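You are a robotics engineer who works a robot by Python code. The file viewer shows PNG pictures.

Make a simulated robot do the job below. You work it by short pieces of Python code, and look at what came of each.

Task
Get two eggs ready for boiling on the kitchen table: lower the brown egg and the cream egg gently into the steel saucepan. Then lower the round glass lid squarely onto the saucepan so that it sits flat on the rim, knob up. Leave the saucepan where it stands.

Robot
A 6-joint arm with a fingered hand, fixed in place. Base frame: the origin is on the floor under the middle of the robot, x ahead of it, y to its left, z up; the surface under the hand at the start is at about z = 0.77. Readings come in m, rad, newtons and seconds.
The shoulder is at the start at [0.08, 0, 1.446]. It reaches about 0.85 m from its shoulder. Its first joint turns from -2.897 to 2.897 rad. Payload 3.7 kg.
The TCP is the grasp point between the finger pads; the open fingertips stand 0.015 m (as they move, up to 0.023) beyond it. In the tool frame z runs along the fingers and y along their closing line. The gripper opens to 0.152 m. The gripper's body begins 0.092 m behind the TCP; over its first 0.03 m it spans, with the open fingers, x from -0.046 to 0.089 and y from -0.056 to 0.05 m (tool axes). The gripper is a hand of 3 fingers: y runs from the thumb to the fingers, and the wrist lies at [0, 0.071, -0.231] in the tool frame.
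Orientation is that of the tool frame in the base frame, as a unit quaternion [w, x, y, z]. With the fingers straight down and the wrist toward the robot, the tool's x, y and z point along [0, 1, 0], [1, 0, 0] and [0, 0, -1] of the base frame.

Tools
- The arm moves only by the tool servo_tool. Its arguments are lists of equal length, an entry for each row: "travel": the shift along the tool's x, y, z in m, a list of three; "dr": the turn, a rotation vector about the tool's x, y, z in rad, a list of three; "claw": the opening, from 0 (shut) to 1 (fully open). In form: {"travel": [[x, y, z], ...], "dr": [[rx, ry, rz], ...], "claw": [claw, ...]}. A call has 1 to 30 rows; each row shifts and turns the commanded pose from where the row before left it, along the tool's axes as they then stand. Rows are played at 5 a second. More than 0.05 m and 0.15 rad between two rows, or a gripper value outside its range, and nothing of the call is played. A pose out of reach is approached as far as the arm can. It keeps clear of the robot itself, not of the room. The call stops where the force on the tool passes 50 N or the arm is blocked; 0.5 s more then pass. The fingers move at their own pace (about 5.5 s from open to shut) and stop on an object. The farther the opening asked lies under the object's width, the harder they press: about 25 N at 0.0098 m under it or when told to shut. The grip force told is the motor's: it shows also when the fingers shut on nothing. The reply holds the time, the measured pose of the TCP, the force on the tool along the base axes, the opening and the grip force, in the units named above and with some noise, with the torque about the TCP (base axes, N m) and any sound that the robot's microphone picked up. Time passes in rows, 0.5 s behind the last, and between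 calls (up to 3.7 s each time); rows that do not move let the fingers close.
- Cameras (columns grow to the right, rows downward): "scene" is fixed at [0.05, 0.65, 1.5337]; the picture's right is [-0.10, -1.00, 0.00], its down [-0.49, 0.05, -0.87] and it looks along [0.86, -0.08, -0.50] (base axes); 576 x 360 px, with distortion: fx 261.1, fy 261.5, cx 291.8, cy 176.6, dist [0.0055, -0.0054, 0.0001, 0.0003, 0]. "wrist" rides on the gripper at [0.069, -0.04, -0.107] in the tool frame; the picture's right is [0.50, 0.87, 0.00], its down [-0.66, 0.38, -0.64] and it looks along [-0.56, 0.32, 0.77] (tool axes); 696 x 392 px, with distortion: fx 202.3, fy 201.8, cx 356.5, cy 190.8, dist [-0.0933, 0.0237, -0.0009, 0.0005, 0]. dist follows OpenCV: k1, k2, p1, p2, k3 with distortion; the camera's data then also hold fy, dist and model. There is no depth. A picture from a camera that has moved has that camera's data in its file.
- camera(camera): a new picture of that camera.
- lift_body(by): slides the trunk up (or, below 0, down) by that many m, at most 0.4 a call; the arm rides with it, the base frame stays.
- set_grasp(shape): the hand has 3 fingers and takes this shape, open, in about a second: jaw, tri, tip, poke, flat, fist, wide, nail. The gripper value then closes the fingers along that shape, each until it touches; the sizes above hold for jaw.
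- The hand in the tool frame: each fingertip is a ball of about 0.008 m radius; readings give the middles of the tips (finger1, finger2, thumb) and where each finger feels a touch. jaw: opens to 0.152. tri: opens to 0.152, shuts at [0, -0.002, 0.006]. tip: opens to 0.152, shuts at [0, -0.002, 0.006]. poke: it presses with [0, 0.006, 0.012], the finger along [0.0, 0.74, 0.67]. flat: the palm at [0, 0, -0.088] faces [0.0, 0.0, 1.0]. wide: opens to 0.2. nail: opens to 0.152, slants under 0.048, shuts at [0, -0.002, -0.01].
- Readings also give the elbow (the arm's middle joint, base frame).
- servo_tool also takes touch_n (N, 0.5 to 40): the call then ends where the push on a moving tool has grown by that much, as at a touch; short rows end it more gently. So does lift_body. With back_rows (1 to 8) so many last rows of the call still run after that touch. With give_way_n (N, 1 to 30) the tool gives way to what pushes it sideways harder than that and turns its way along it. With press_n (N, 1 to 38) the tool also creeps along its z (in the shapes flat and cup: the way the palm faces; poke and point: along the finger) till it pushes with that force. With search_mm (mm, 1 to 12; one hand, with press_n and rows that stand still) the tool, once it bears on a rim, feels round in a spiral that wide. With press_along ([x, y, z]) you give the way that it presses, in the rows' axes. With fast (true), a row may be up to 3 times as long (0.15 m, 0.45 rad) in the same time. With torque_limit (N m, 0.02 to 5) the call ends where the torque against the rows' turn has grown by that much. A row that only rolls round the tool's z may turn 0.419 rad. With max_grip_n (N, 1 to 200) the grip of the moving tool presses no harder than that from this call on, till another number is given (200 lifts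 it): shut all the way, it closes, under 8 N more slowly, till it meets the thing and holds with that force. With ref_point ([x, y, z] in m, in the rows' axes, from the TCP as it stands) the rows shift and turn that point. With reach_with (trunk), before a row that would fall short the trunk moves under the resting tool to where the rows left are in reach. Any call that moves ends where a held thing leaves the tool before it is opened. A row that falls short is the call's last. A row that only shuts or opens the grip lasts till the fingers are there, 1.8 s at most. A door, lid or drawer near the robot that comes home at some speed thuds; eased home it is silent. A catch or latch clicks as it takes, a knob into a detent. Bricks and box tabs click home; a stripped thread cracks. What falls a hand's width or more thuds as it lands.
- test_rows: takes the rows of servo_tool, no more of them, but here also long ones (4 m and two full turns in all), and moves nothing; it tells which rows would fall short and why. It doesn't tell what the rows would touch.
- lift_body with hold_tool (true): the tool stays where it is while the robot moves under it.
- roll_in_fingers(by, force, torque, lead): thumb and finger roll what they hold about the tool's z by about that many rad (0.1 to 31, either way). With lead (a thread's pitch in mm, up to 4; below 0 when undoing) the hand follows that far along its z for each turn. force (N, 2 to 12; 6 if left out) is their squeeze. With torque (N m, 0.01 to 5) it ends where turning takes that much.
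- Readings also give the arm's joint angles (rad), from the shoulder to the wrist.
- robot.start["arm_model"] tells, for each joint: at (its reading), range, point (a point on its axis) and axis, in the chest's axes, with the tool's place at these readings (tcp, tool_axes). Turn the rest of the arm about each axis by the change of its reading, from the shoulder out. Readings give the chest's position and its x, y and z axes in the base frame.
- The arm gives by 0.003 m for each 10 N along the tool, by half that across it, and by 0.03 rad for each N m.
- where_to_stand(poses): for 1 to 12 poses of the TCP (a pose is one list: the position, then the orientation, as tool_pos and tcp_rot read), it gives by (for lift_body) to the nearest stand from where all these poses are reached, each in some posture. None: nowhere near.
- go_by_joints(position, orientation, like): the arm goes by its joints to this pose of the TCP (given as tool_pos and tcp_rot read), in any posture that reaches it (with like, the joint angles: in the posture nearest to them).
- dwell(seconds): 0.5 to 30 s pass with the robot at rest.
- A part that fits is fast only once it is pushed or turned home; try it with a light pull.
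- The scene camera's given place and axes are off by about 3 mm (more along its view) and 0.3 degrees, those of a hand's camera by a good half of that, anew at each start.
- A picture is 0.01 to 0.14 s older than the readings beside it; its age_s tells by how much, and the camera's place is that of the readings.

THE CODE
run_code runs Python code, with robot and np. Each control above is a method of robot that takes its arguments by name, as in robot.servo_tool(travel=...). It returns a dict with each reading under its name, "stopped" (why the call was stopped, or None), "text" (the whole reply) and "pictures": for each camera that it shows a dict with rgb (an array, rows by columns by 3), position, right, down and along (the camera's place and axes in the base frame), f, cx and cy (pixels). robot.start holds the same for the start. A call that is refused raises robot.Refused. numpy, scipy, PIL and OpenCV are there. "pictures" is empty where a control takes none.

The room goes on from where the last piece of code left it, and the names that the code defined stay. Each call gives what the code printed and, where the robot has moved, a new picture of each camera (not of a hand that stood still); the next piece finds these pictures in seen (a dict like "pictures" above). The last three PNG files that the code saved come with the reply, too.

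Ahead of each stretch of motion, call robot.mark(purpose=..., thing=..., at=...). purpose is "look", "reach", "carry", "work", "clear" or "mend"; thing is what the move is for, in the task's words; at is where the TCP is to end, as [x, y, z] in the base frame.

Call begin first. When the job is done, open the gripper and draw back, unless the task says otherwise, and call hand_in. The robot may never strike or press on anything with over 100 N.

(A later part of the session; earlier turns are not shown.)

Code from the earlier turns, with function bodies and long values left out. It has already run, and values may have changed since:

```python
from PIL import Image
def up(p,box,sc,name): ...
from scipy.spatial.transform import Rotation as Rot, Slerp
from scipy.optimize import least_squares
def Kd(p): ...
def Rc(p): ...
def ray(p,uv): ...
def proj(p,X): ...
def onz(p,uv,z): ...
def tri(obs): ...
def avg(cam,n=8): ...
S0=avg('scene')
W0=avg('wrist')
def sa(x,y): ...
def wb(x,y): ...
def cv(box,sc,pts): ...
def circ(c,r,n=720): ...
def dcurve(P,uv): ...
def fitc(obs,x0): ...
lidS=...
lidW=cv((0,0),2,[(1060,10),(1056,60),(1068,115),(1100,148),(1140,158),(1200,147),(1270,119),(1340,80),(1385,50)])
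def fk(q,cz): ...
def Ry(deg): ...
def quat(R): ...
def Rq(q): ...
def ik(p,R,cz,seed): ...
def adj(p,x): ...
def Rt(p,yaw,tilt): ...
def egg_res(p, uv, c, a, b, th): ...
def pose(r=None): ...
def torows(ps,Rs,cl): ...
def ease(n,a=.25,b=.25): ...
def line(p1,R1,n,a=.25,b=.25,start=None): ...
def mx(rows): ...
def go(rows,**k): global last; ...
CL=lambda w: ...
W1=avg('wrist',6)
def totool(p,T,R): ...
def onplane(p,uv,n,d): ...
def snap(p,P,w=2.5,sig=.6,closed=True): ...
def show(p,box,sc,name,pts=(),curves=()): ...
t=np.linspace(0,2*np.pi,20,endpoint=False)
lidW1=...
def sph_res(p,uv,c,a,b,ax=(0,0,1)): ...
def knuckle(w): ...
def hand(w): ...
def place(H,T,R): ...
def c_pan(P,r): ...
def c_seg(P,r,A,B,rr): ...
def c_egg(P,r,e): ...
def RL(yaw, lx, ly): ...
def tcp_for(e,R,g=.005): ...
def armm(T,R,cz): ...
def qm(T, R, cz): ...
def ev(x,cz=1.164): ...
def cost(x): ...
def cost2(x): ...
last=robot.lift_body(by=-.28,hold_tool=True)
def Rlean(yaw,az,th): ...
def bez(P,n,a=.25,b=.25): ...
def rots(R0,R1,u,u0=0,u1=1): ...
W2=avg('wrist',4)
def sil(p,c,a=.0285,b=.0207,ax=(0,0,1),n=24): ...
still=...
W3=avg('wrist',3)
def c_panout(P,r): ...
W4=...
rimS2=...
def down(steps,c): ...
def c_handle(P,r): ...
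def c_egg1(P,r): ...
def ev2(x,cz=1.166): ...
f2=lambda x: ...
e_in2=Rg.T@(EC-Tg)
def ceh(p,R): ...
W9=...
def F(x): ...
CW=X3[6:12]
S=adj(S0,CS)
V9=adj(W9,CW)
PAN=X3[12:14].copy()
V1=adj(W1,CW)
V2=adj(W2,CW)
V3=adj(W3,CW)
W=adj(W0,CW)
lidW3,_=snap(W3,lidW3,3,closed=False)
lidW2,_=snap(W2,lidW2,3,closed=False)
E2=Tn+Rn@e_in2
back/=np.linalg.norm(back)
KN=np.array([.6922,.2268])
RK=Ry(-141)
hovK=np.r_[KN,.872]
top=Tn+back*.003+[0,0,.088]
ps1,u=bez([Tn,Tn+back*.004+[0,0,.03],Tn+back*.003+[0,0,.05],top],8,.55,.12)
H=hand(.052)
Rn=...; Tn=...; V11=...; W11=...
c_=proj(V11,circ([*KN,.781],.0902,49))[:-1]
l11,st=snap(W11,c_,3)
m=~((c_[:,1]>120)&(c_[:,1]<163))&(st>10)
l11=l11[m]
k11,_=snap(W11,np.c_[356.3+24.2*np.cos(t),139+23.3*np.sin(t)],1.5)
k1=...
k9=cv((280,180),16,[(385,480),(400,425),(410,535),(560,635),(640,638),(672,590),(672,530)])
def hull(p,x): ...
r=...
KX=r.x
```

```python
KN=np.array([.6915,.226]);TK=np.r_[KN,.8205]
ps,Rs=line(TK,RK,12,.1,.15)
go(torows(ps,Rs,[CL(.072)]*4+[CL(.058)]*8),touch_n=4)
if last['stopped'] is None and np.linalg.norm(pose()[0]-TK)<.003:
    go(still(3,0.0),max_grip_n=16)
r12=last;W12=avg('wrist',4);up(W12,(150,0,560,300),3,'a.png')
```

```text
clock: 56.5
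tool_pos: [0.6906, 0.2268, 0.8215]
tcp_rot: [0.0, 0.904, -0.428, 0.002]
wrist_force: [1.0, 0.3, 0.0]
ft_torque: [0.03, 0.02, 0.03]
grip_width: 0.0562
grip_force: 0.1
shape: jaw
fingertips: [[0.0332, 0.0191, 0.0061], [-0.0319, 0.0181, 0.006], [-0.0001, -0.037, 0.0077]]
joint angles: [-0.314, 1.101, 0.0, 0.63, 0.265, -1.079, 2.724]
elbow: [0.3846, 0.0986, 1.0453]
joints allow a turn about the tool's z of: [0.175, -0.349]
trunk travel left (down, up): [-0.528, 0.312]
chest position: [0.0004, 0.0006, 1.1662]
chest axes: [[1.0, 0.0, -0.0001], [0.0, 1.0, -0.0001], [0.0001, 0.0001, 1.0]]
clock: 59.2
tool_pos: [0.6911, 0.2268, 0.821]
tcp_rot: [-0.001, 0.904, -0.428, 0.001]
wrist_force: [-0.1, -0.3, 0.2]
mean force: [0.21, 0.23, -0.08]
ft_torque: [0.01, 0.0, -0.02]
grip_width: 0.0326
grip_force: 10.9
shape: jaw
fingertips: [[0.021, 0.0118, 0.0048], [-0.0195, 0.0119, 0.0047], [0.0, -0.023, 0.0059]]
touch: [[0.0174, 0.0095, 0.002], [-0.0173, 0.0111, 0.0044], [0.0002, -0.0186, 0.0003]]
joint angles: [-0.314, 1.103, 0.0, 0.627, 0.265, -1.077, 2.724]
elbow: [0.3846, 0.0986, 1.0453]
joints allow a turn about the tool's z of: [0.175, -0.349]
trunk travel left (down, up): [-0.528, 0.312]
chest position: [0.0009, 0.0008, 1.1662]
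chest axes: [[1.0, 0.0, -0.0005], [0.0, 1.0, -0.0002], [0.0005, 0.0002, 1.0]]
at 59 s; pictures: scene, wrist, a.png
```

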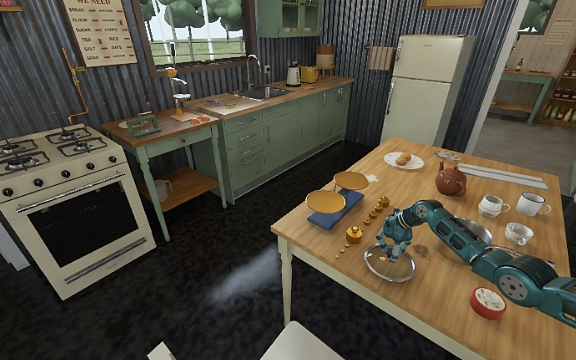

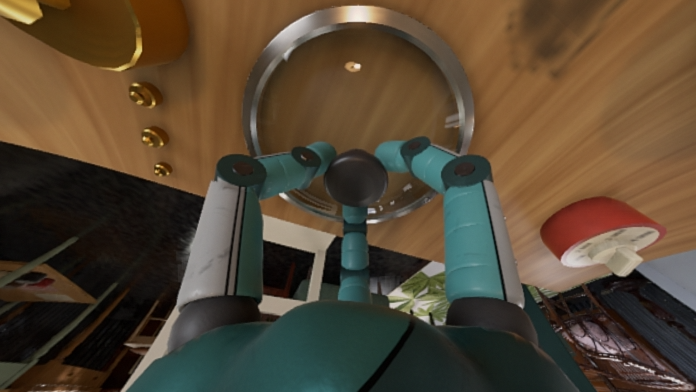

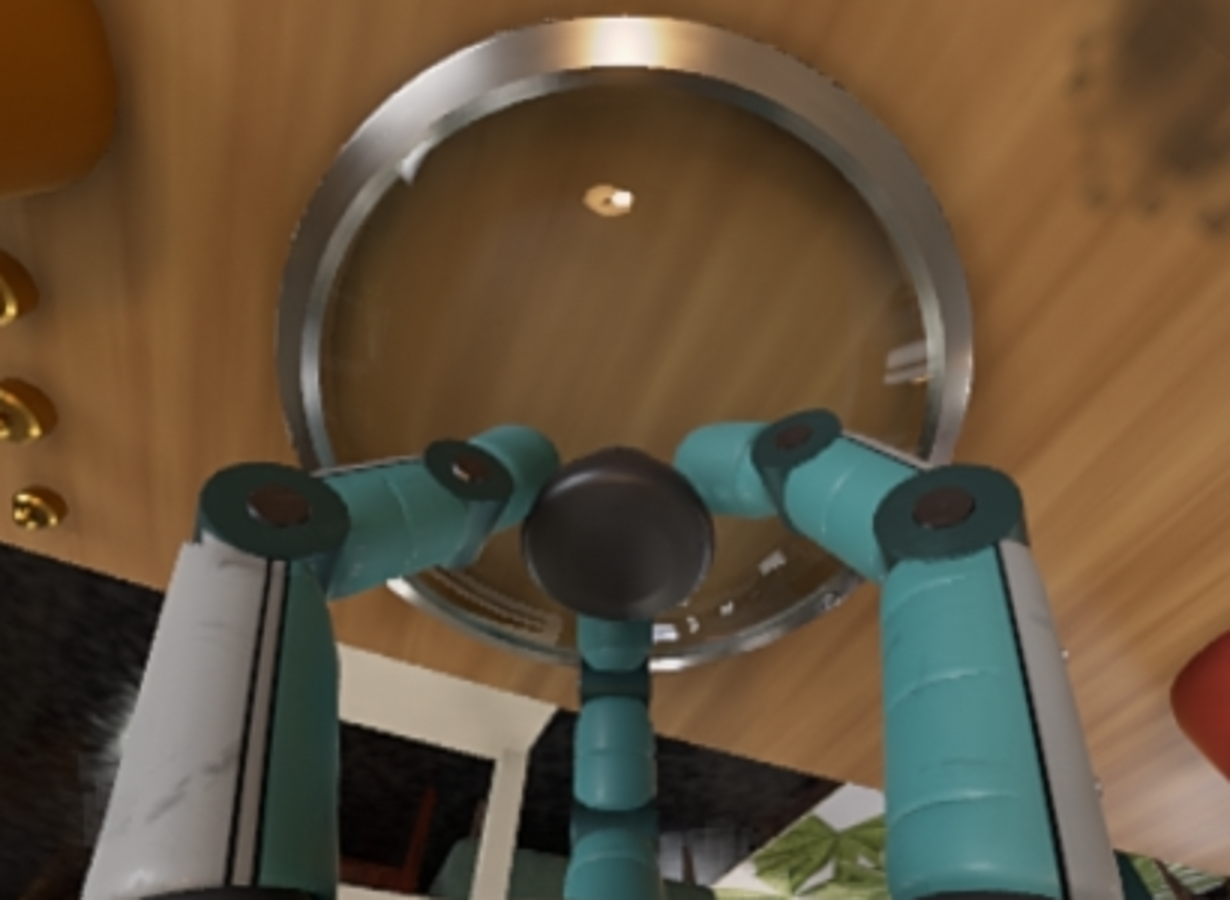

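```python
Tg,Rg=pose();V12=adj(W12,CW)
l_in=Rg.T@(np.r_[KN,.7803]-Tg)
RL2=Rot.from_euler('z',-26,degrees=True).as_matrix()@Rg
Tseat=np.r_[PAN,.8655]-RL2@l_in;hov=Tseat+[0,0,.026];print(Tseat)
ps,u=bez([Tg,Tg+[0,0,.10],Tg+[0,-.01,.16],hov+[-.005,.08,.035],hov],21,.3,.3);Rs=rots(Rg,RL2,u,.1,1)
print([(float(round(np.linalg.norm(p[:2]-PAN),3)),float(round(p[2]-.051-.865,3))) for p in ps])
rows=torows(ps,Rs,0.);t_=robot.test_rows(**torows(ps+[Tseat-[0,0,.008]],Rs+[RL2],0.))['text'];print(mx(rows),t_)
if t_.startswith('every') and all(p[2]-.916>.014 for p in ps if np.linalg.norm(p[:2]-PAN)<.21):
    robot.mark(purpose='carry',thing='round glass lid',at=Tseat.round(3).tolist())
    go(rows);r13=last;W13=avg('wrist',6);S13=avg('scene',6);V13=adj(W13,CW)
    T_,R_=pose()
    show(W13,(200,0,520,240),4,'a.png',[],[proj(V13,circ([*PAN,.8634],.0885)),proj(V13,circ([*PAN,.7772],.0822))]);up(S13,(415,180,515,270),10,'b.png');up(W13,(150,0,560,300),3,'c.png')
```

```text
[ 0.7364 -0.0693  0.9062]
[(0.3, -0.095), (0.3, -0.093), (0.3, -0.087), (0.3, -0.076), (0.299, -0.061), (0.297, -0.042), (0.291, -0.02), (0.277, 0.003), (0.257, 0.02), (0.232, 0.031), (0.207, 0.037), (0.18, 0.041), (0.154, 0.042), (0.127, 0.041), (0.101, 0.039), (0.074, 0.036), (0.051, 0.031), (0.033, 0.027), (0.019, 0.023), (0.009, 0.019), (0.003, 0.017), (0.001, 0.016)]
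(np.float64(0.0266), np.float64(0.043), 21) every row is in reach
fingertips at the last pose, as now bent (base frame): [[0.728, -0.094, 0.893], [0.719, -0.054, 0.893], [0.758, -0.066, 0.892]]
clock: 64.5
tool_pos: [0.735, -0.0725, 0.9305]
tcp_rot: [-0.003, 0.783, -0.622, 0.001]
wrist_force: [0.7, 0.5, -2.7]
ft_torque: [-0.01, 0.03, -0.01]
grip_width: 0.0328
grip_force: 16.1
shape: jaw
fingertips: [[0.0206, 0.0113, 0.0052], [-0.0191, 0.0103, 0.0045], [0.0008, -0.0224, 0.0051]]
touch: [[0.018, 0.0091, 0.0039], [-0.0166, 0.0099, 0.006], [0.0002, -0.018, -0.0005]]
joint angles: [0.148, 1.253, 0.0, 0.712, 0.248, -1.304, 2.784]
elbow: [0.4108, -0.0522, 1.0948]
joints allow a turn about the tool's z of: [0.175, -0.349]
trunk travel left (down, up): [-0.528, 0.312]
chest position: [0.001, 0.0004, 1.1662]
chest axes: [[1.0, 0.0, -0.0006], [0.0, 1.0, 0.0001], [0.0006, -0.0001, 1.0]]
at 65 s; pictures: scene, wrist, a.png, b.png, c.png
```

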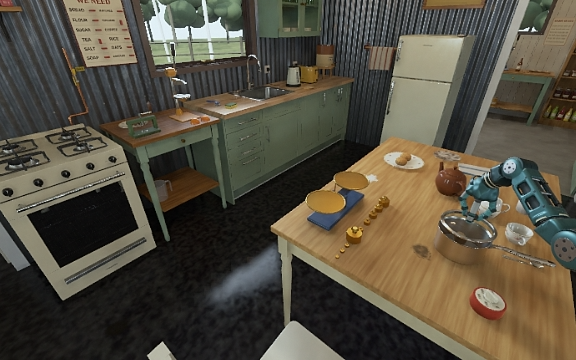

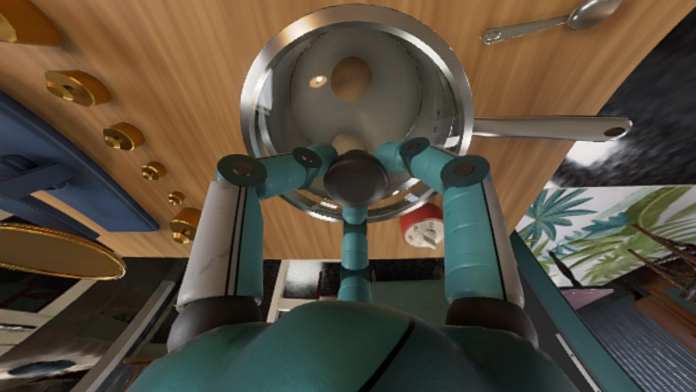

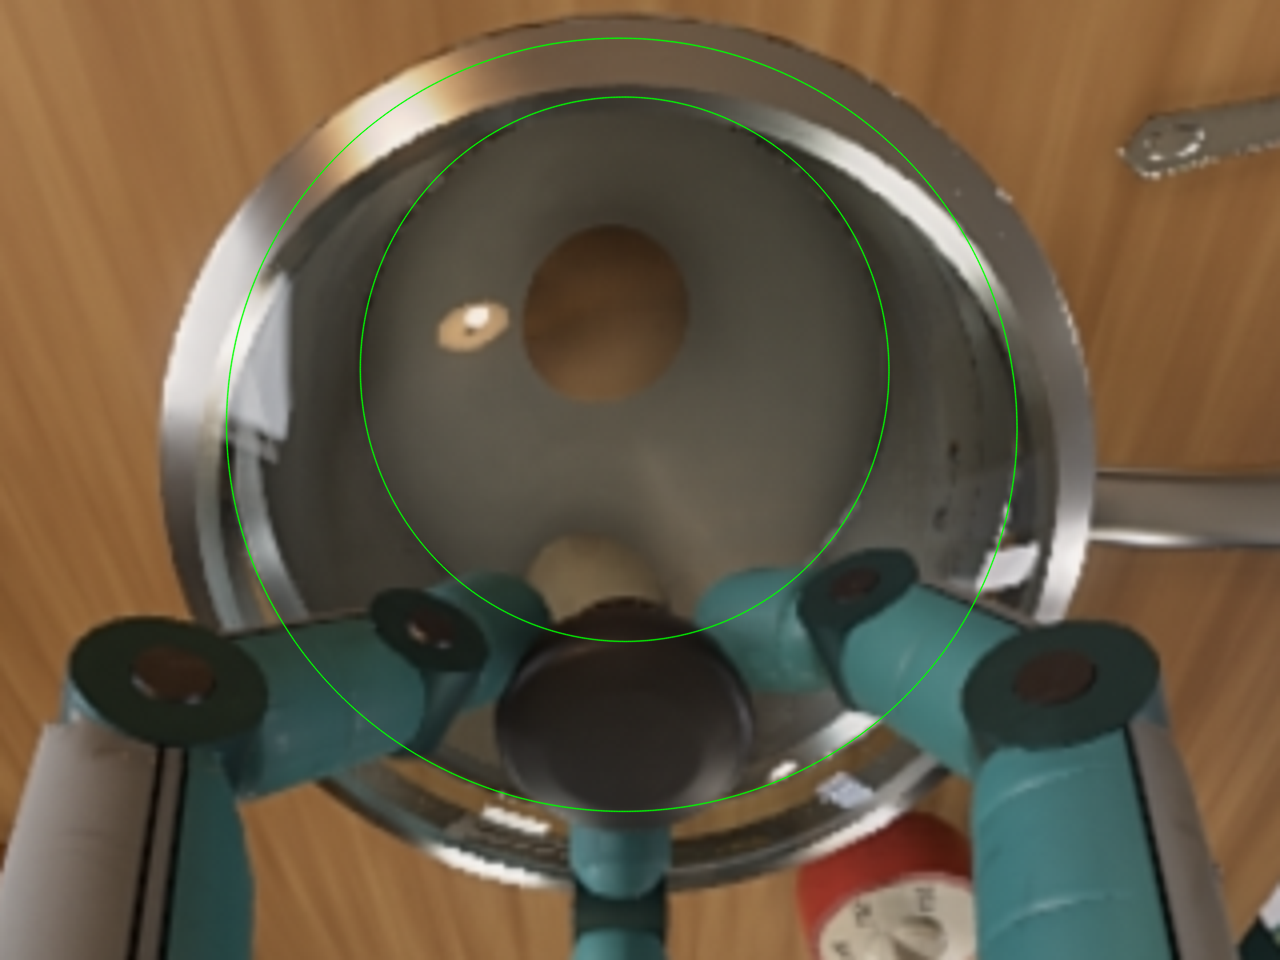

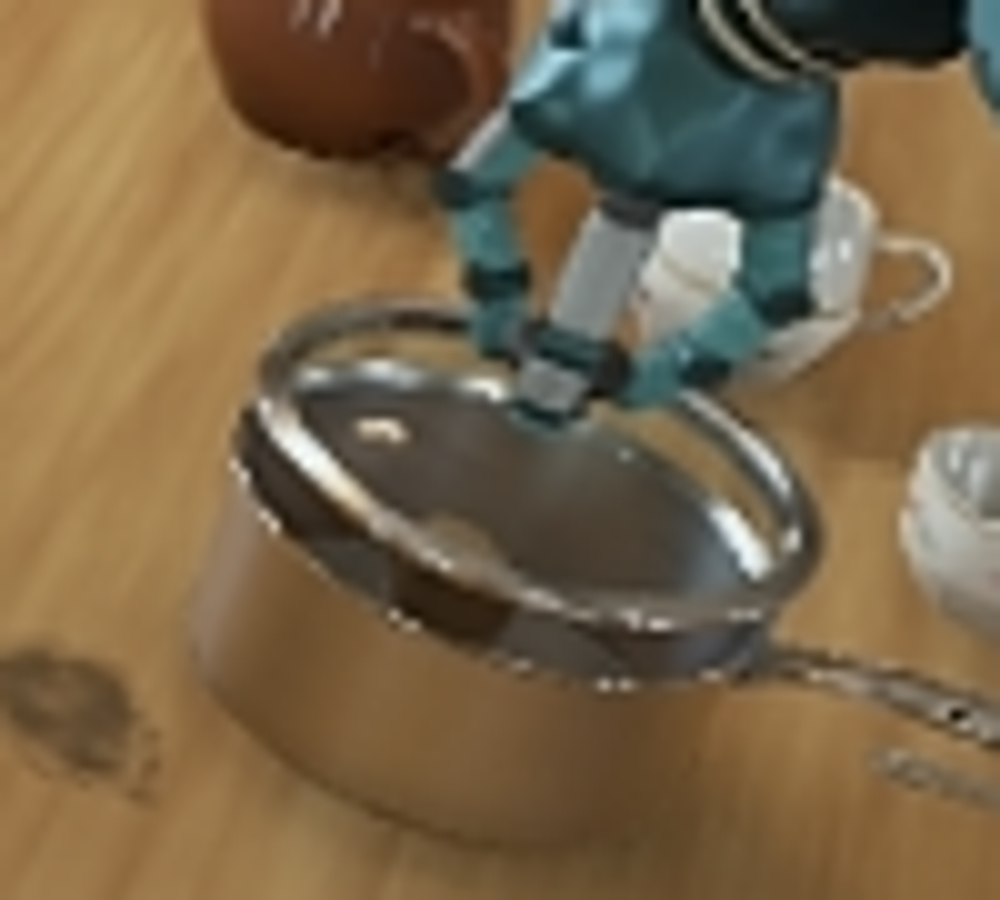

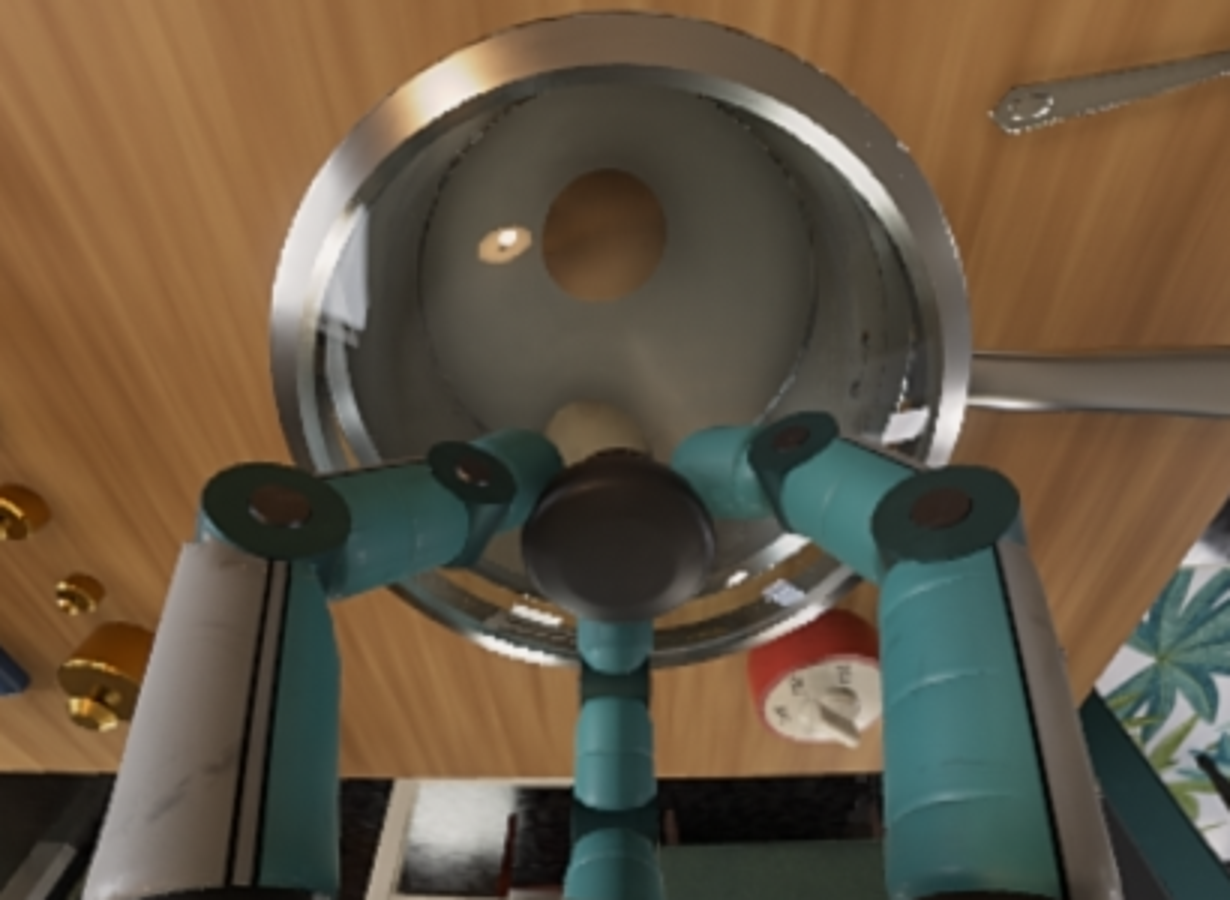

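```python
def tcirc(x,r,n=360):
    P=circ([0,0,0],r,n);return P@Rot.from_rotvec([x[3],x[4],0]).as_matrix().T+x[:3]
def lidpts(Wp,Vp,c,w=4):
    c_=proj(Vp,circ(c,.0899,97))[:-1];l,st=snap(Wp,c_,w)
    m=((c_[:,1]<148)|((c_[:,1]>200)&(np.abs(c_[:,0]-355)>16)))&(st>8);return l[m]
l12=lidpts(W12,V12,[*KN,.7803]);c13=T_+R_@l_in;l13=lidpts(W13,V13,c13)
def knobpts(Wp): return snap(Wp,np.c_[355.5+31.5*np.cos(t),178.5+28*np.sin(t)],1.5)[0]
for Vp,l,c in((V12,l12,np.r_[KN,.7803]),(V13,l13,c13)):
    r=least_squares(lambda x:dcurve(proj(Vp,tcirc(x,.0899)),l),[*c,0,0],x_scale=.001,loss='cauchy',f_scale=.5);print('tilted',c,r.x,np.median(np.abs(r.fun)))
    r=least_squares(lambda x:dcurve(proj(Vp,circ(x,.0899)),l),c,x_scale=.001,loss='cauchy',f_scale=.5);print('level',r.x,np.median(np.abs(r.fun)))
LC=r.x.copy()
bot13=cv((150,0),3,[(525,98),(490,122),(457,160),(435,205),(421,260),(421,320),(438,378),(465,420),(705,97),(745,128),(778,165),(803,215),(815,270),(811,330),(792,382),(768,417)])
r=least_squares(lambda x:dcurve(proj(V13,circ([x[0],x[1],.7772],x[2])),bot13),[*PAN,.082],x_scale=.001);print('pan bottom',r.x,r.fun.round(1));PB=r.x[:2].copy()
lS=cv((415,180),10,[(258,385),(272,342),(315,310),(380,298),(445,302),(715,397),(775,448),(812,505),(820,555),(790,600),(720,627),(640,632),(550,617),(450,580),(360,527),(290,462)])
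r=least_squares(lambda x:dcurve(proj(S,circ([x[0],x[1],LC[2]],x[2])),lS),[*PAN,.09],x_scale=.001);print('lid from scene',r.x,r.fun.round(1))
r=least_squares(lambda x:dcurve(proj(S,circ([x[0],x[1],.8634],x[2])),rimS2),[*PAN,.09],x_scale=.001);print('rim from scene',r.x)
show(W13,(200,0,520,240),4,'a.png',[l13,bot13],[proj(V13,circ(LC,.0899))])
```

```text
tilted [0.6915 0.226  0.7803] [ 0.691   0.2269  0.7824 -0.0551 -0.0206] 0.4196409314443745
level [0.6907 0.2256 0.7833] 0.5625714958538884
tilted [ 0.7351 -0.0732  0.8898] [ 0.7349 -0.0704  0.8946 -0.0159 -0.0011] 0.23489963479583217
level [ 0.7348 -0.0708  0.8945] 0.31625691511337634
pan bottom [ 0.735  -0.0677  0.0833] [ 0.8  0.5 -0.2 -1.1 -1.  -0.3  0.6  0.9  0.8 -0.3 -0.3 -0.5 -0.2  0.   0.1  0.1]
lid from scene [ 0.7333 -0.0696  0.0913] [-0.6 -0.4  0.3  0.4  0.3  0.6  0.4 -0.2 -0.5 -0.5  0.   0.5  0.7  0.5  0.2 -0.2]
rim from scene [ 0.7362 -0.069   0.089 ]
at 65 s; pictures: a.png
```

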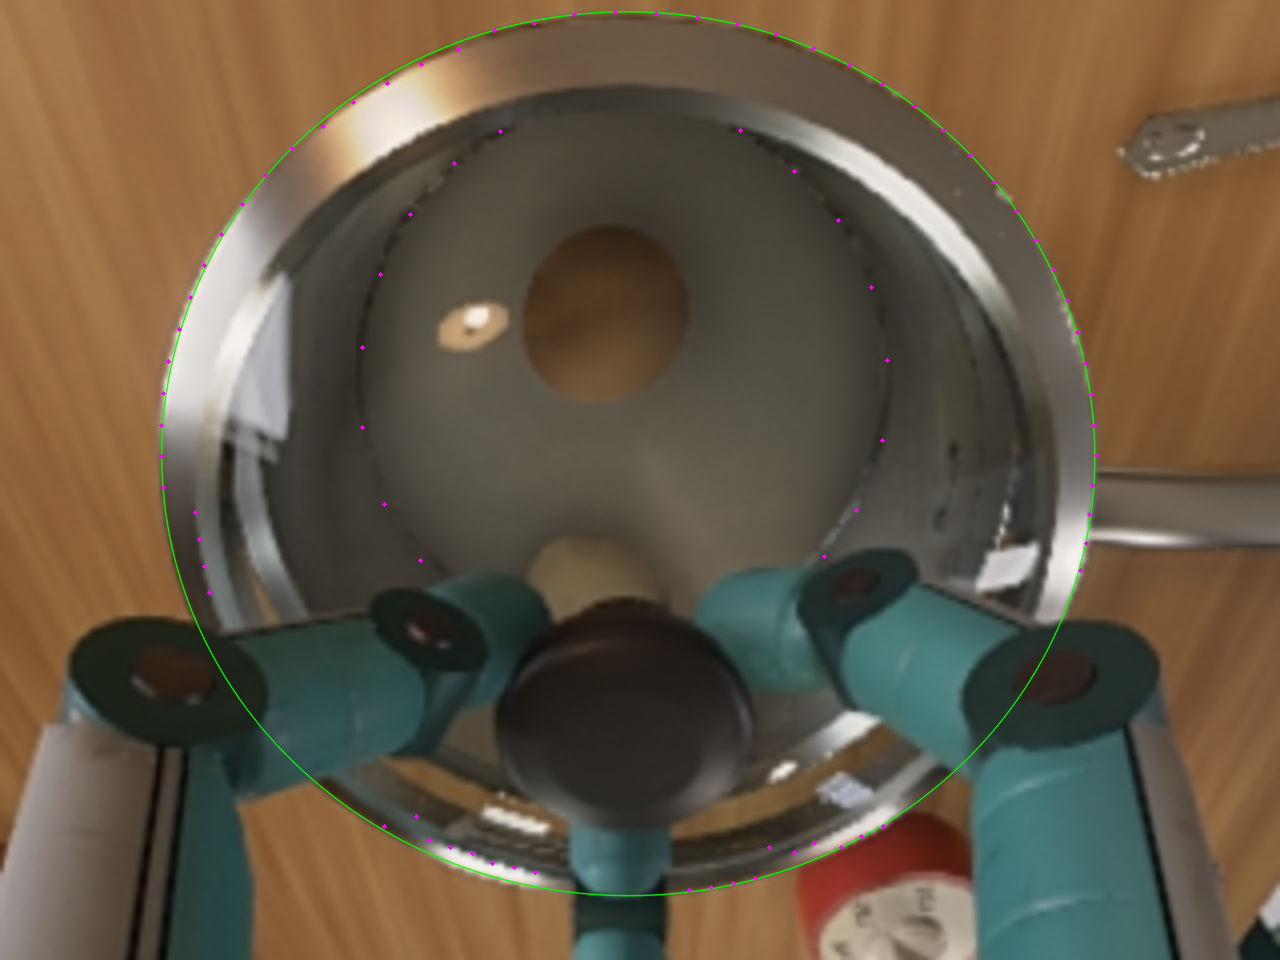

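```python
T_,R_=pose()
st_=[[.0005,.001,-.002],[.0005,.001,-.004],[0,0,-.004],[0,0,-.003],[0,0,-.0025],[0,0,-.002],[0,0,-.002],[0,0,-.0015],[0,0,-.0015]]+[[0,0,-.001]]*13
go(dict(travel=[(R_.T@np.array(v)).tolist() for v in st_],dr=[[0,0,0]]*len(st_),claw=[0.]*len(st_)),touch_n=3.2)
r14=last;W14=avg('wrist',6);S14=avg('scene',6);V14=adj(W14,CW)
T14,R14=pose();c14=LC+T14-T_;l14=lidpts(W14,V14,c14,2)
r=least_squares(lambda x:dcurve(proj(V14,tcirc(x,.0899)),l14),[*c14,0,0],x_scale=.001,loss='cauchy',f_scale=.5);print('tilted',c14,r.x,np.median(np.abs(r.fun)))
show(W14,(200,0,520,240),4,'a.png',[l14],[proj(V14,circ([*PAN,.7772],.0822))]);up(S14,(415,180,515,270),10,'b.png')
```

```text
clock: 68.5
tool_pos: [0.7363, -0.0693, 0.9048]
tcp_rot: [-0.003, 0.783, -0.622, 0.002]
wrist_force: [0.4, 0.8, -2.0]
ft_torque: [0.07, 0.02, -0.02]
grip_width: 0.0324
grip_force: 15.4
shape: jaw
fingertips: [[0.0206, 0.0113, 0.0052], [-0.0191, 0.0103, 0.0045], [0.0008, -0.0224, 0.0051]]
touch: [[0.0179, 0.0092, 0.004], [-0.017, 0.0102, 0.0057], [0.0005, -0.0179, 0.0005]]
joint angles: [0.145, 1.223, 0.0, 0.672, 0.253, -1.237, 2.77]
elbow: [0.4107, -0.0462, 1.0829]
joints allow a turn about the tool's z of: [0.175, -0.349]
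trunk travel left (down, up): [-0.528, 0.312]
chest position: [0.0007, 0.0004, 1.1661]
chest axes: [[1.0, 0.0, -0.0003], [0.0, 1.0, 0.0001], [0.0003, -0.0001, 1.0]]
stopped in row 17: the force on the tool changed by as much as was asked; the commanded pose now lies on the row's line, as far along as the tool got
tilted [ 0.7361 -0.0676  0.8688] [ 0.7365 -0.0684  0.869  -0.0178 -0.0221] 0.19404472152947735
at 68 s; pictures: scene, wrist, a.png, b.png
```

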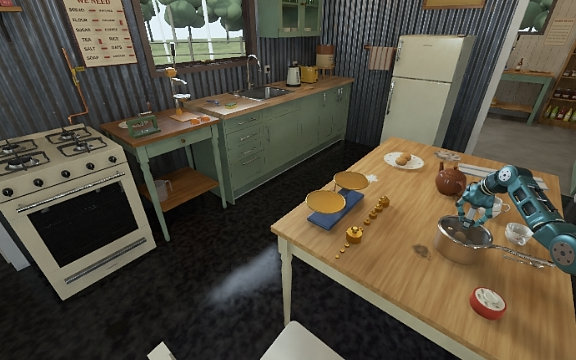

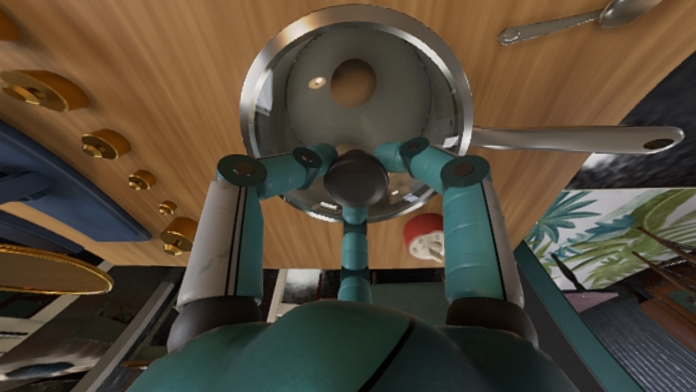

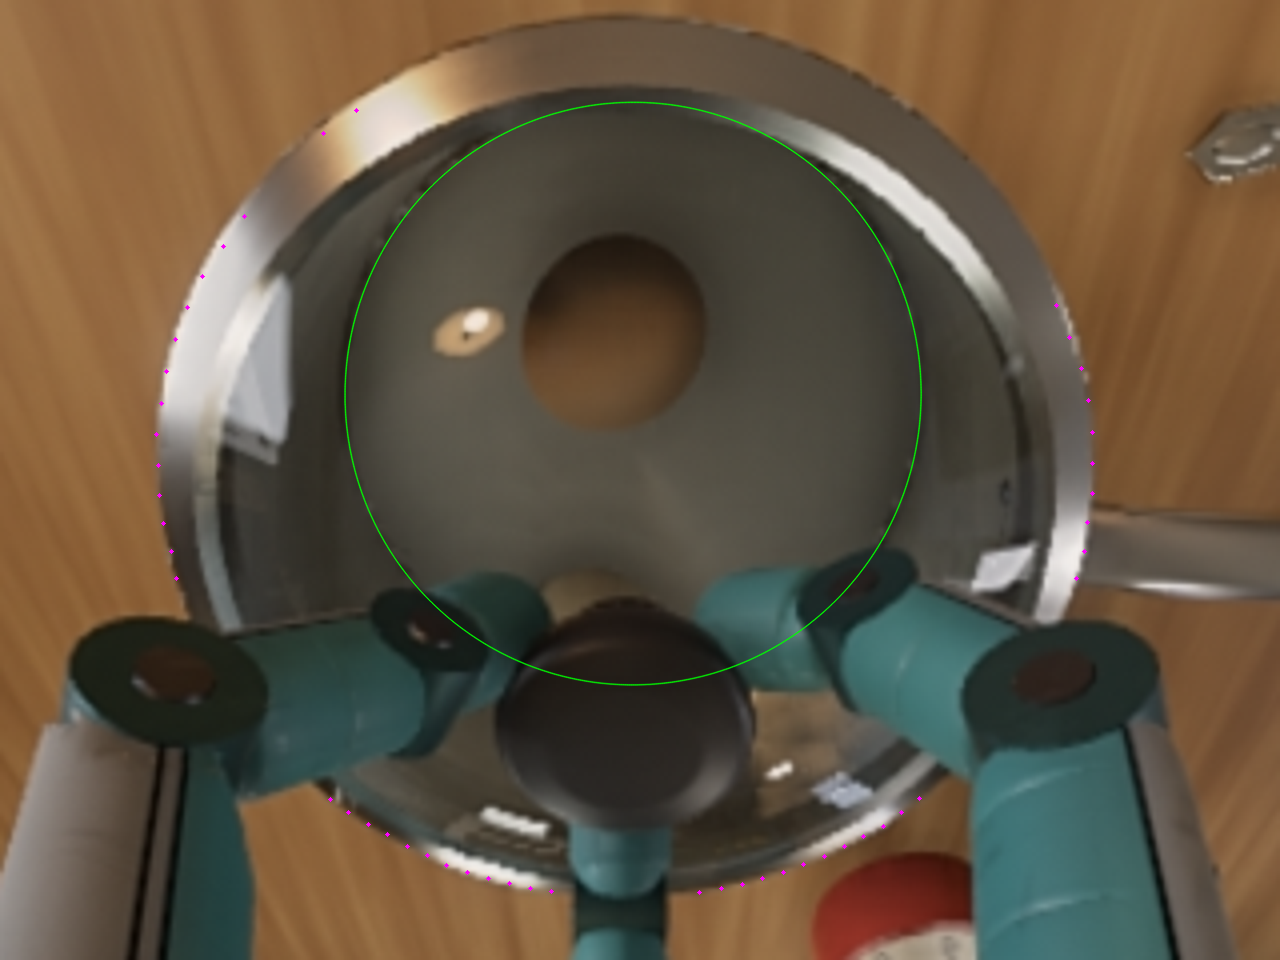

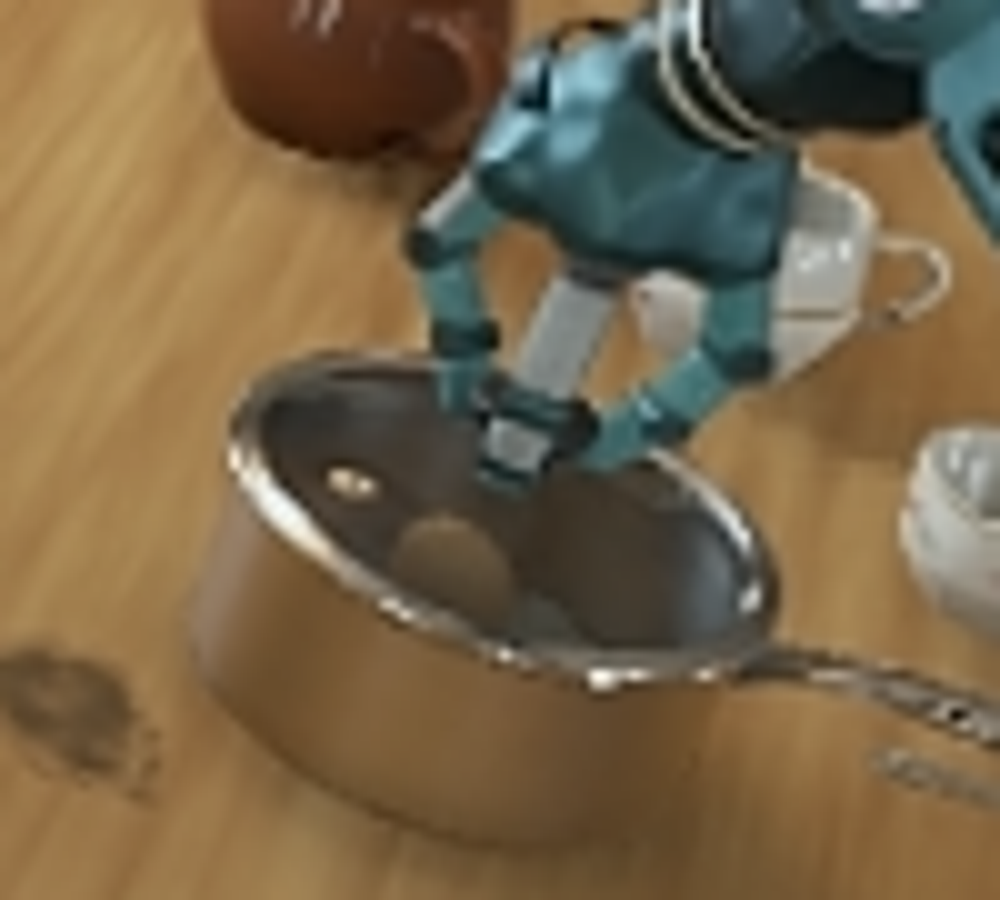

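```python
go(down([.0006]*10,0.),touch_n=4)
r15=last;W15=avg('wrist',6);S15=avg('scene',6);V15=adj(W15,CW)
T15,R15=pose();c15=LC+T15-T_;l15=lidpts(W15,V15,c15,2)
r=least_squares(lambda x:dcurve(proj(V15,tcirc(x,.0899)),l15),[*c15,0,0],x_scale=.001,loss='cauchy',f_scale=.5);print('tilted',c15,r.x,np.median(np.abs(r.fun)))
up(S15,(415,180,515,270),10,'b.png')
```

```text
clock: 70.3
tool_pos: [0.7358, -0.0692, 0.9047]
tcp_rot: [-0.004, 0.783, -0.622, 0.0]
wrist_force: [0.3, 0.1, -1.7]
ft_torque: [0.11, -0.01, 0.0]
grip_width: 0.0324
grip_force: 16.2
shape: jaw
fingertips: [[0.0206, 0.0113, 0.0052], [-0.0191, 0.0103, 0.0045], [0.0008, -0.0224, 0.0051]]
touch: [[0.018, 0.009, 0.004], [-0.0169, 0.0094, 0.0061], [0.0006, -0.0193, 0.001]]
joint angles: [0.145, 1.223, 0.0, 0.674, 0.255, -1.237, 2.77]
elbow: [0.4107, -0.0462, 1.0829]
joints allow a turn about the tool's z of: [0.175, -0.349]
trunk travel left (down, up): [-0.528, 0.312]
chest position: [0.0004, 0.0004, 1.1661]
chest axes: [[1.0, 0.0, -0.0001], [0.0, 1.0, 0.0001], [0.0001, -0.0001, 1.0]]
stopped in row 7: the force on the tool changed by as much as was asked; the commanded pose now lies on the row's line, as far along as the tool got
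tilted [ 0.7356 -0.0675  0.8687] [ 0.7361 -0.0683  0.8689 -0.0175 -0.0218] 0.21785227678430985
at 70 s; pictures: scene, wrist, b.png
```

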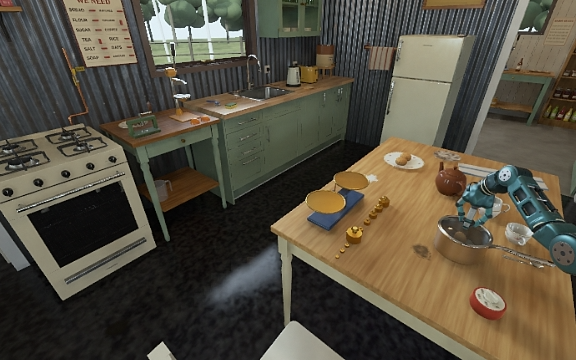

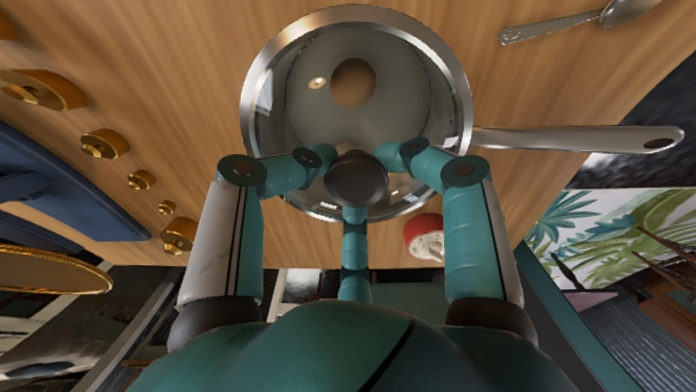

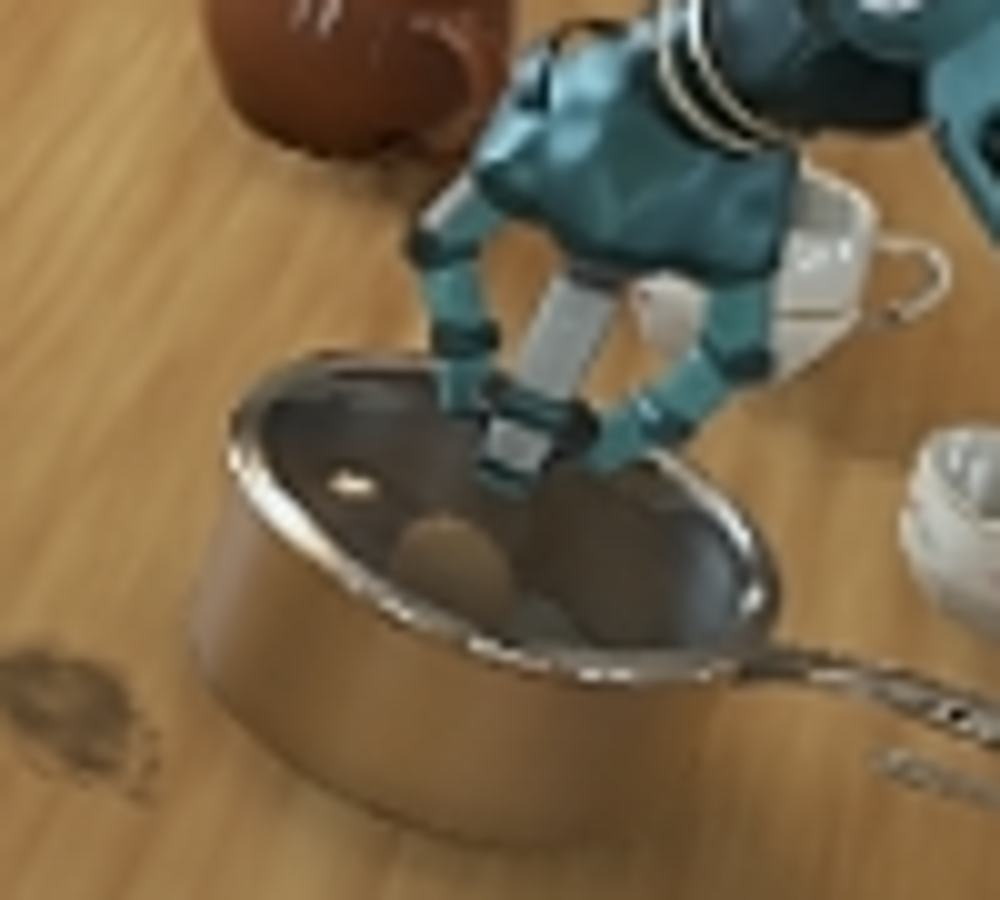

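```python
robot.mark(purpose='clear',thing='round glass lid',at=[.66,-.06,1.02])
go(dict(travel=[[0,0,0]]*2,dr=[[0,0,0]]*2,claw=[CL(.042),CL(.064)]))
r16=last;W16=avg('wrist',6);S16=avg('scene',6);V16=adj(W16,CW)
def lidpts2(Wp,Vp,c,w=3):
    c_=proj(Vp,circ(c,.0899,97))[:-1];l,st=snap(Wp,c_,w)
    m=((c_[:,1]<135)|((c_[:,1]>195)&(np.abs(c_[:,0]-355)>16)))&(st>5);return l[m]
c16=np.r_[.736,-.069,.866];l16=lidpts2(W16,V16,c16)
r=least_squares(lambda x:dcurve(proj(V16,tcirc(x,.0899)),l16),[*c16,0,0],x_scale=.001,loss='cauchy',f_scale=.5);print('tilted',r.x,np.median(np.abs(r.fun)))
show(W16,(200,0,520,240),4,'a.png',[l16],[proj(V16,circ([*PAN,.7772],.0822))]);up(S16,(415,180,515,270),10,'b.png')
r=least_squares(lambda x:dcurve(proj(V11,tcirc(x,.0899)),l11),[*KN,.78,0,0],x_scale=.001,loss='cauchy',f_scale=.5);print('on table',r.x)
```

```text
clock: 71.9
tool_pos: [0.7359, -0.0678, 0.9029]
tcp_rot: [-0.003, 0.782, -0.623, 0.001]
wrist_force: [-0.4, -0.7, 0.8]
mean force: [-0.08, -0.13, -0.23]
ft_torque: [-0.01, 0.0, 0.01]
grip_width: 0.0641
grip_force: 0.0
shape: jaw
fingertips: [[0.0355, 0.0202, 0.0066], [-0.0337, 0.0202, 0.006], [-0.0002, -0.04, 0.0061]]
joint angles: [0.143, 1.222, 0.0, 0.675, 0.25, -1.236, 2.772]
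elbow: [0.4105, -0.0451, 1.0846]
joints allow a turn about the tool's z of: [0.175, -0.349]
trunk travel left (down, up): [-0.528, 0.312]
chest position: [0.0004, 0.0005, 1.1662]
chest axes: [[1.0, 0.0, 0.0], [0.0, 1.0, 0.0], [0.0, 0.0, 1.0]]
tilted [ 0.7351 -0.0688  0.8684  0.0005 -0.0095] 0.30314849594561355
on table [ 0.6913  0.2259  0.7809 -0.0013 -0.0113]
at 72 s; pictures: scene, wrist, a.png, b.png
```

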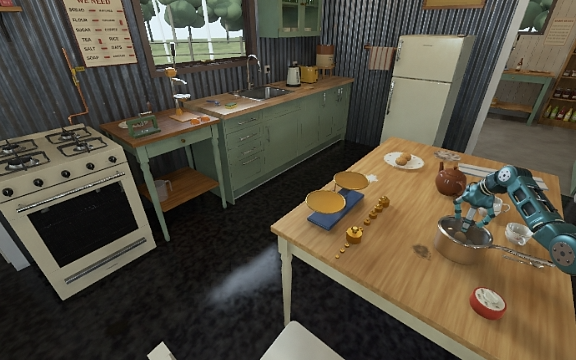

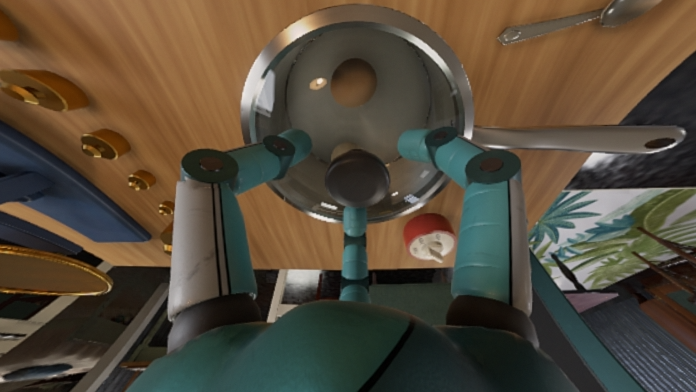

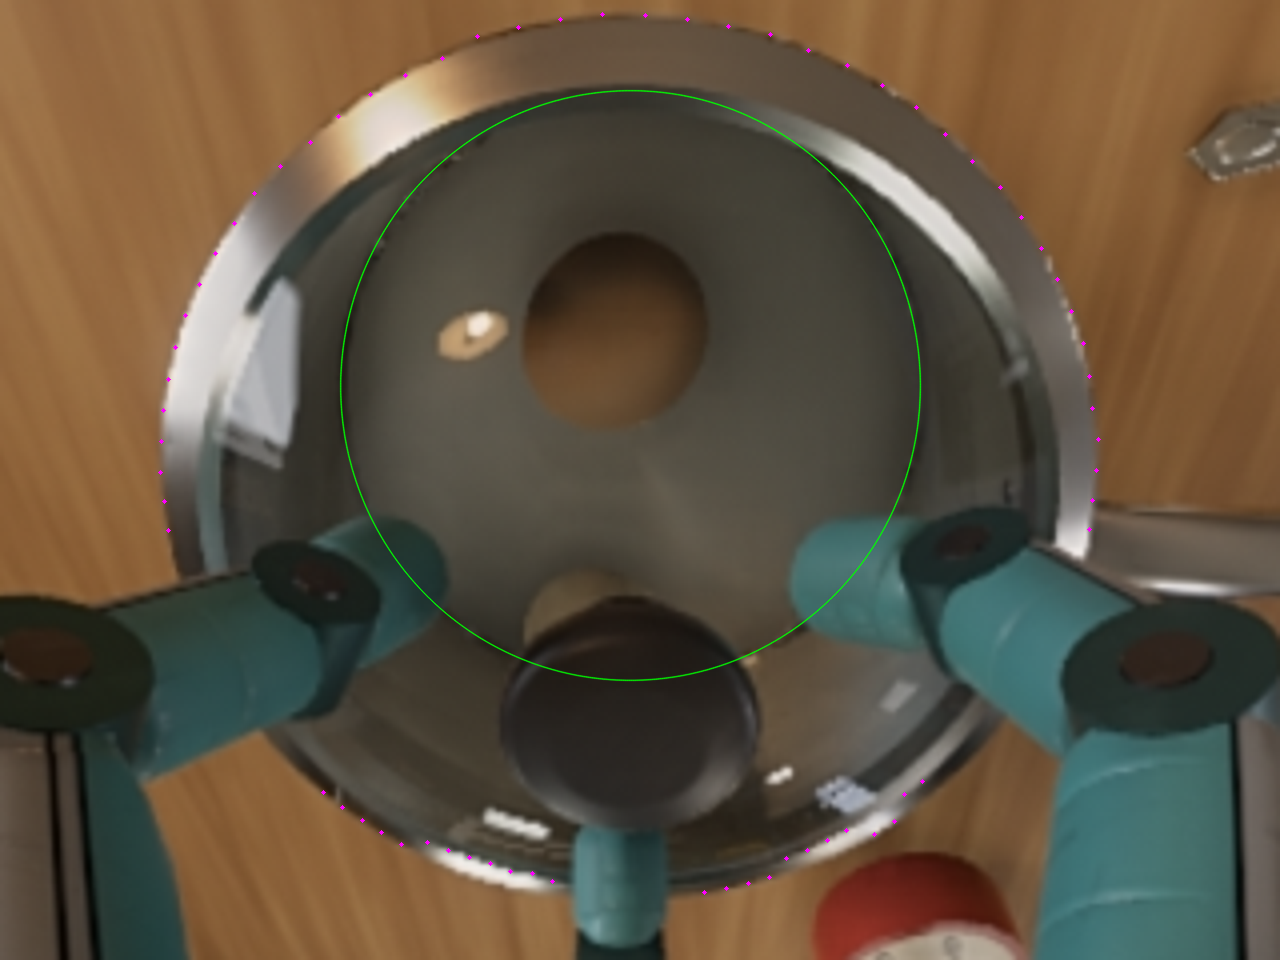

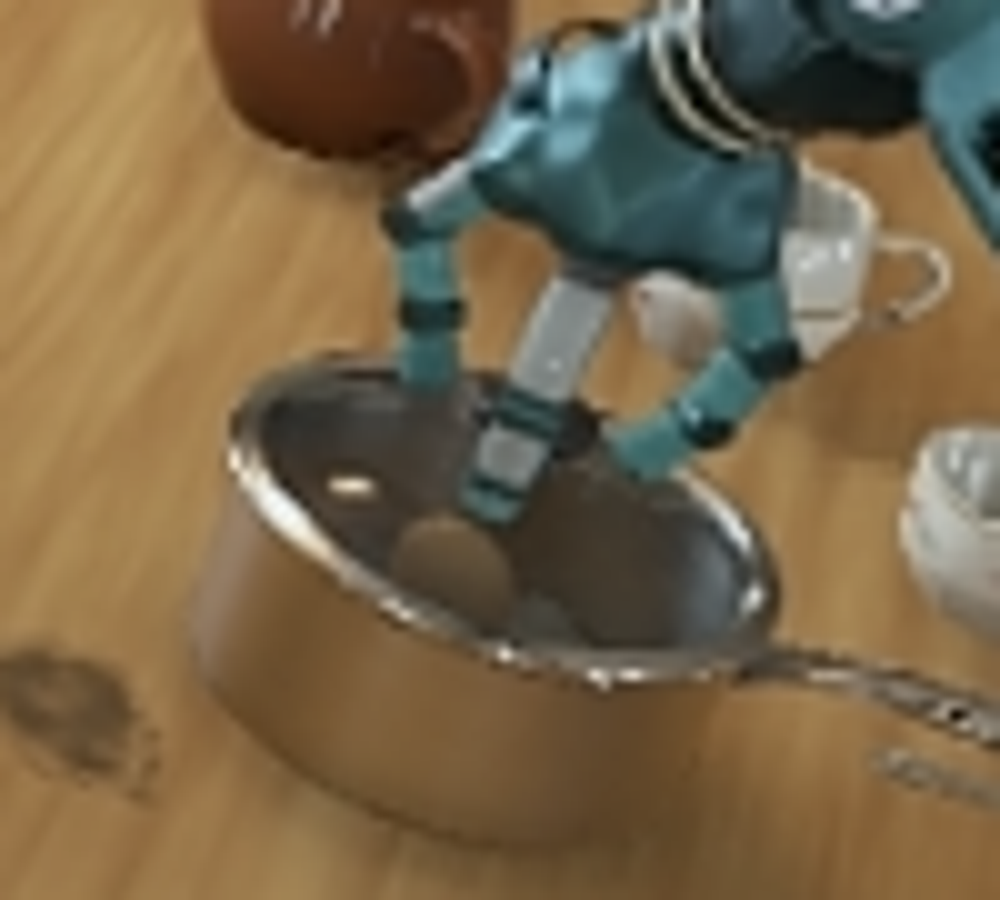

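```python
Tn,Rn=pose();end=np.array([.65,-.06,1.02]);Re=Rot.from_euler('y',-14,degrees=True).as_matrix()@Rn
ps,u=bez([Tn,Tn+[0,0,.06],Tn+[-.01,0,.10],end],14,.3,.3);Rs=rots(Rn,Re,u,.25,1)
rows=torows(ps,Rs,1.0);t_=robot.test_rows(**rows)['text'];print(t_)
if t_.startswith('every'):
    robot.mark(purpose='clear',thing='round glass lid',at=end.tolist())
    go(rows)
W17=avg('wrist',6);S17=avg('scene',6);V17=adj(W17,CW)
up(W17,(220,0,500,200),5,'a.png');up(S17,(415,190,565,290),9,'b.png')
Image.fromarray(np.vstack([S0['rgb'][140:335,280:576],S17['rgb'][140:335,280:576]])).resize((888,1170),Image.BICUBIC).save('c.png')
```

```text
every row is in reach
fingertips at the last pose, as now bent (base frame): [[0.641, -0.1, 1.012], [0.626, -0.033, 1.009], [0.69, -0.052, 1.025]]
clock: 75.2
tool_pos: [0.6497, -0.0614, 1.0209]
tcp_rot: [-0.077, 0.776, -0.619, 0.095]
wrist_force: [0.8, -0.4, 0.5]
ft_torque: [-0.03, 0.0, -0.01]
grip_width: 0.1517
grip_force: 0.2
shape: jaw
fingertips: [[0.0734, 0.0412, 0.0059], [-0.0727, 0.0422, 0.0062], [0.0002, -0.085, 0.0058]]
joint angles: [0.171, 0.99, 0.0, 1.686, 0.288, -1.759, 2.92]
elbow: [0.3774, -0.0516, 1.0112]
joints allow a turn about the tool's z of: [0.0, -1.047]
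trunk travel left (down, up): [-0.528, 0.312]
chest position: [0.0004, 0.0005, 1.1662]
chest axes: [[1.0, 0.0, -0.0001], [0.0, 1.0, 0.0], [0.0001, 0.0, 1.0]]
at 75 s; pictures: scene, wrist, a.png, b.png, c.png
```

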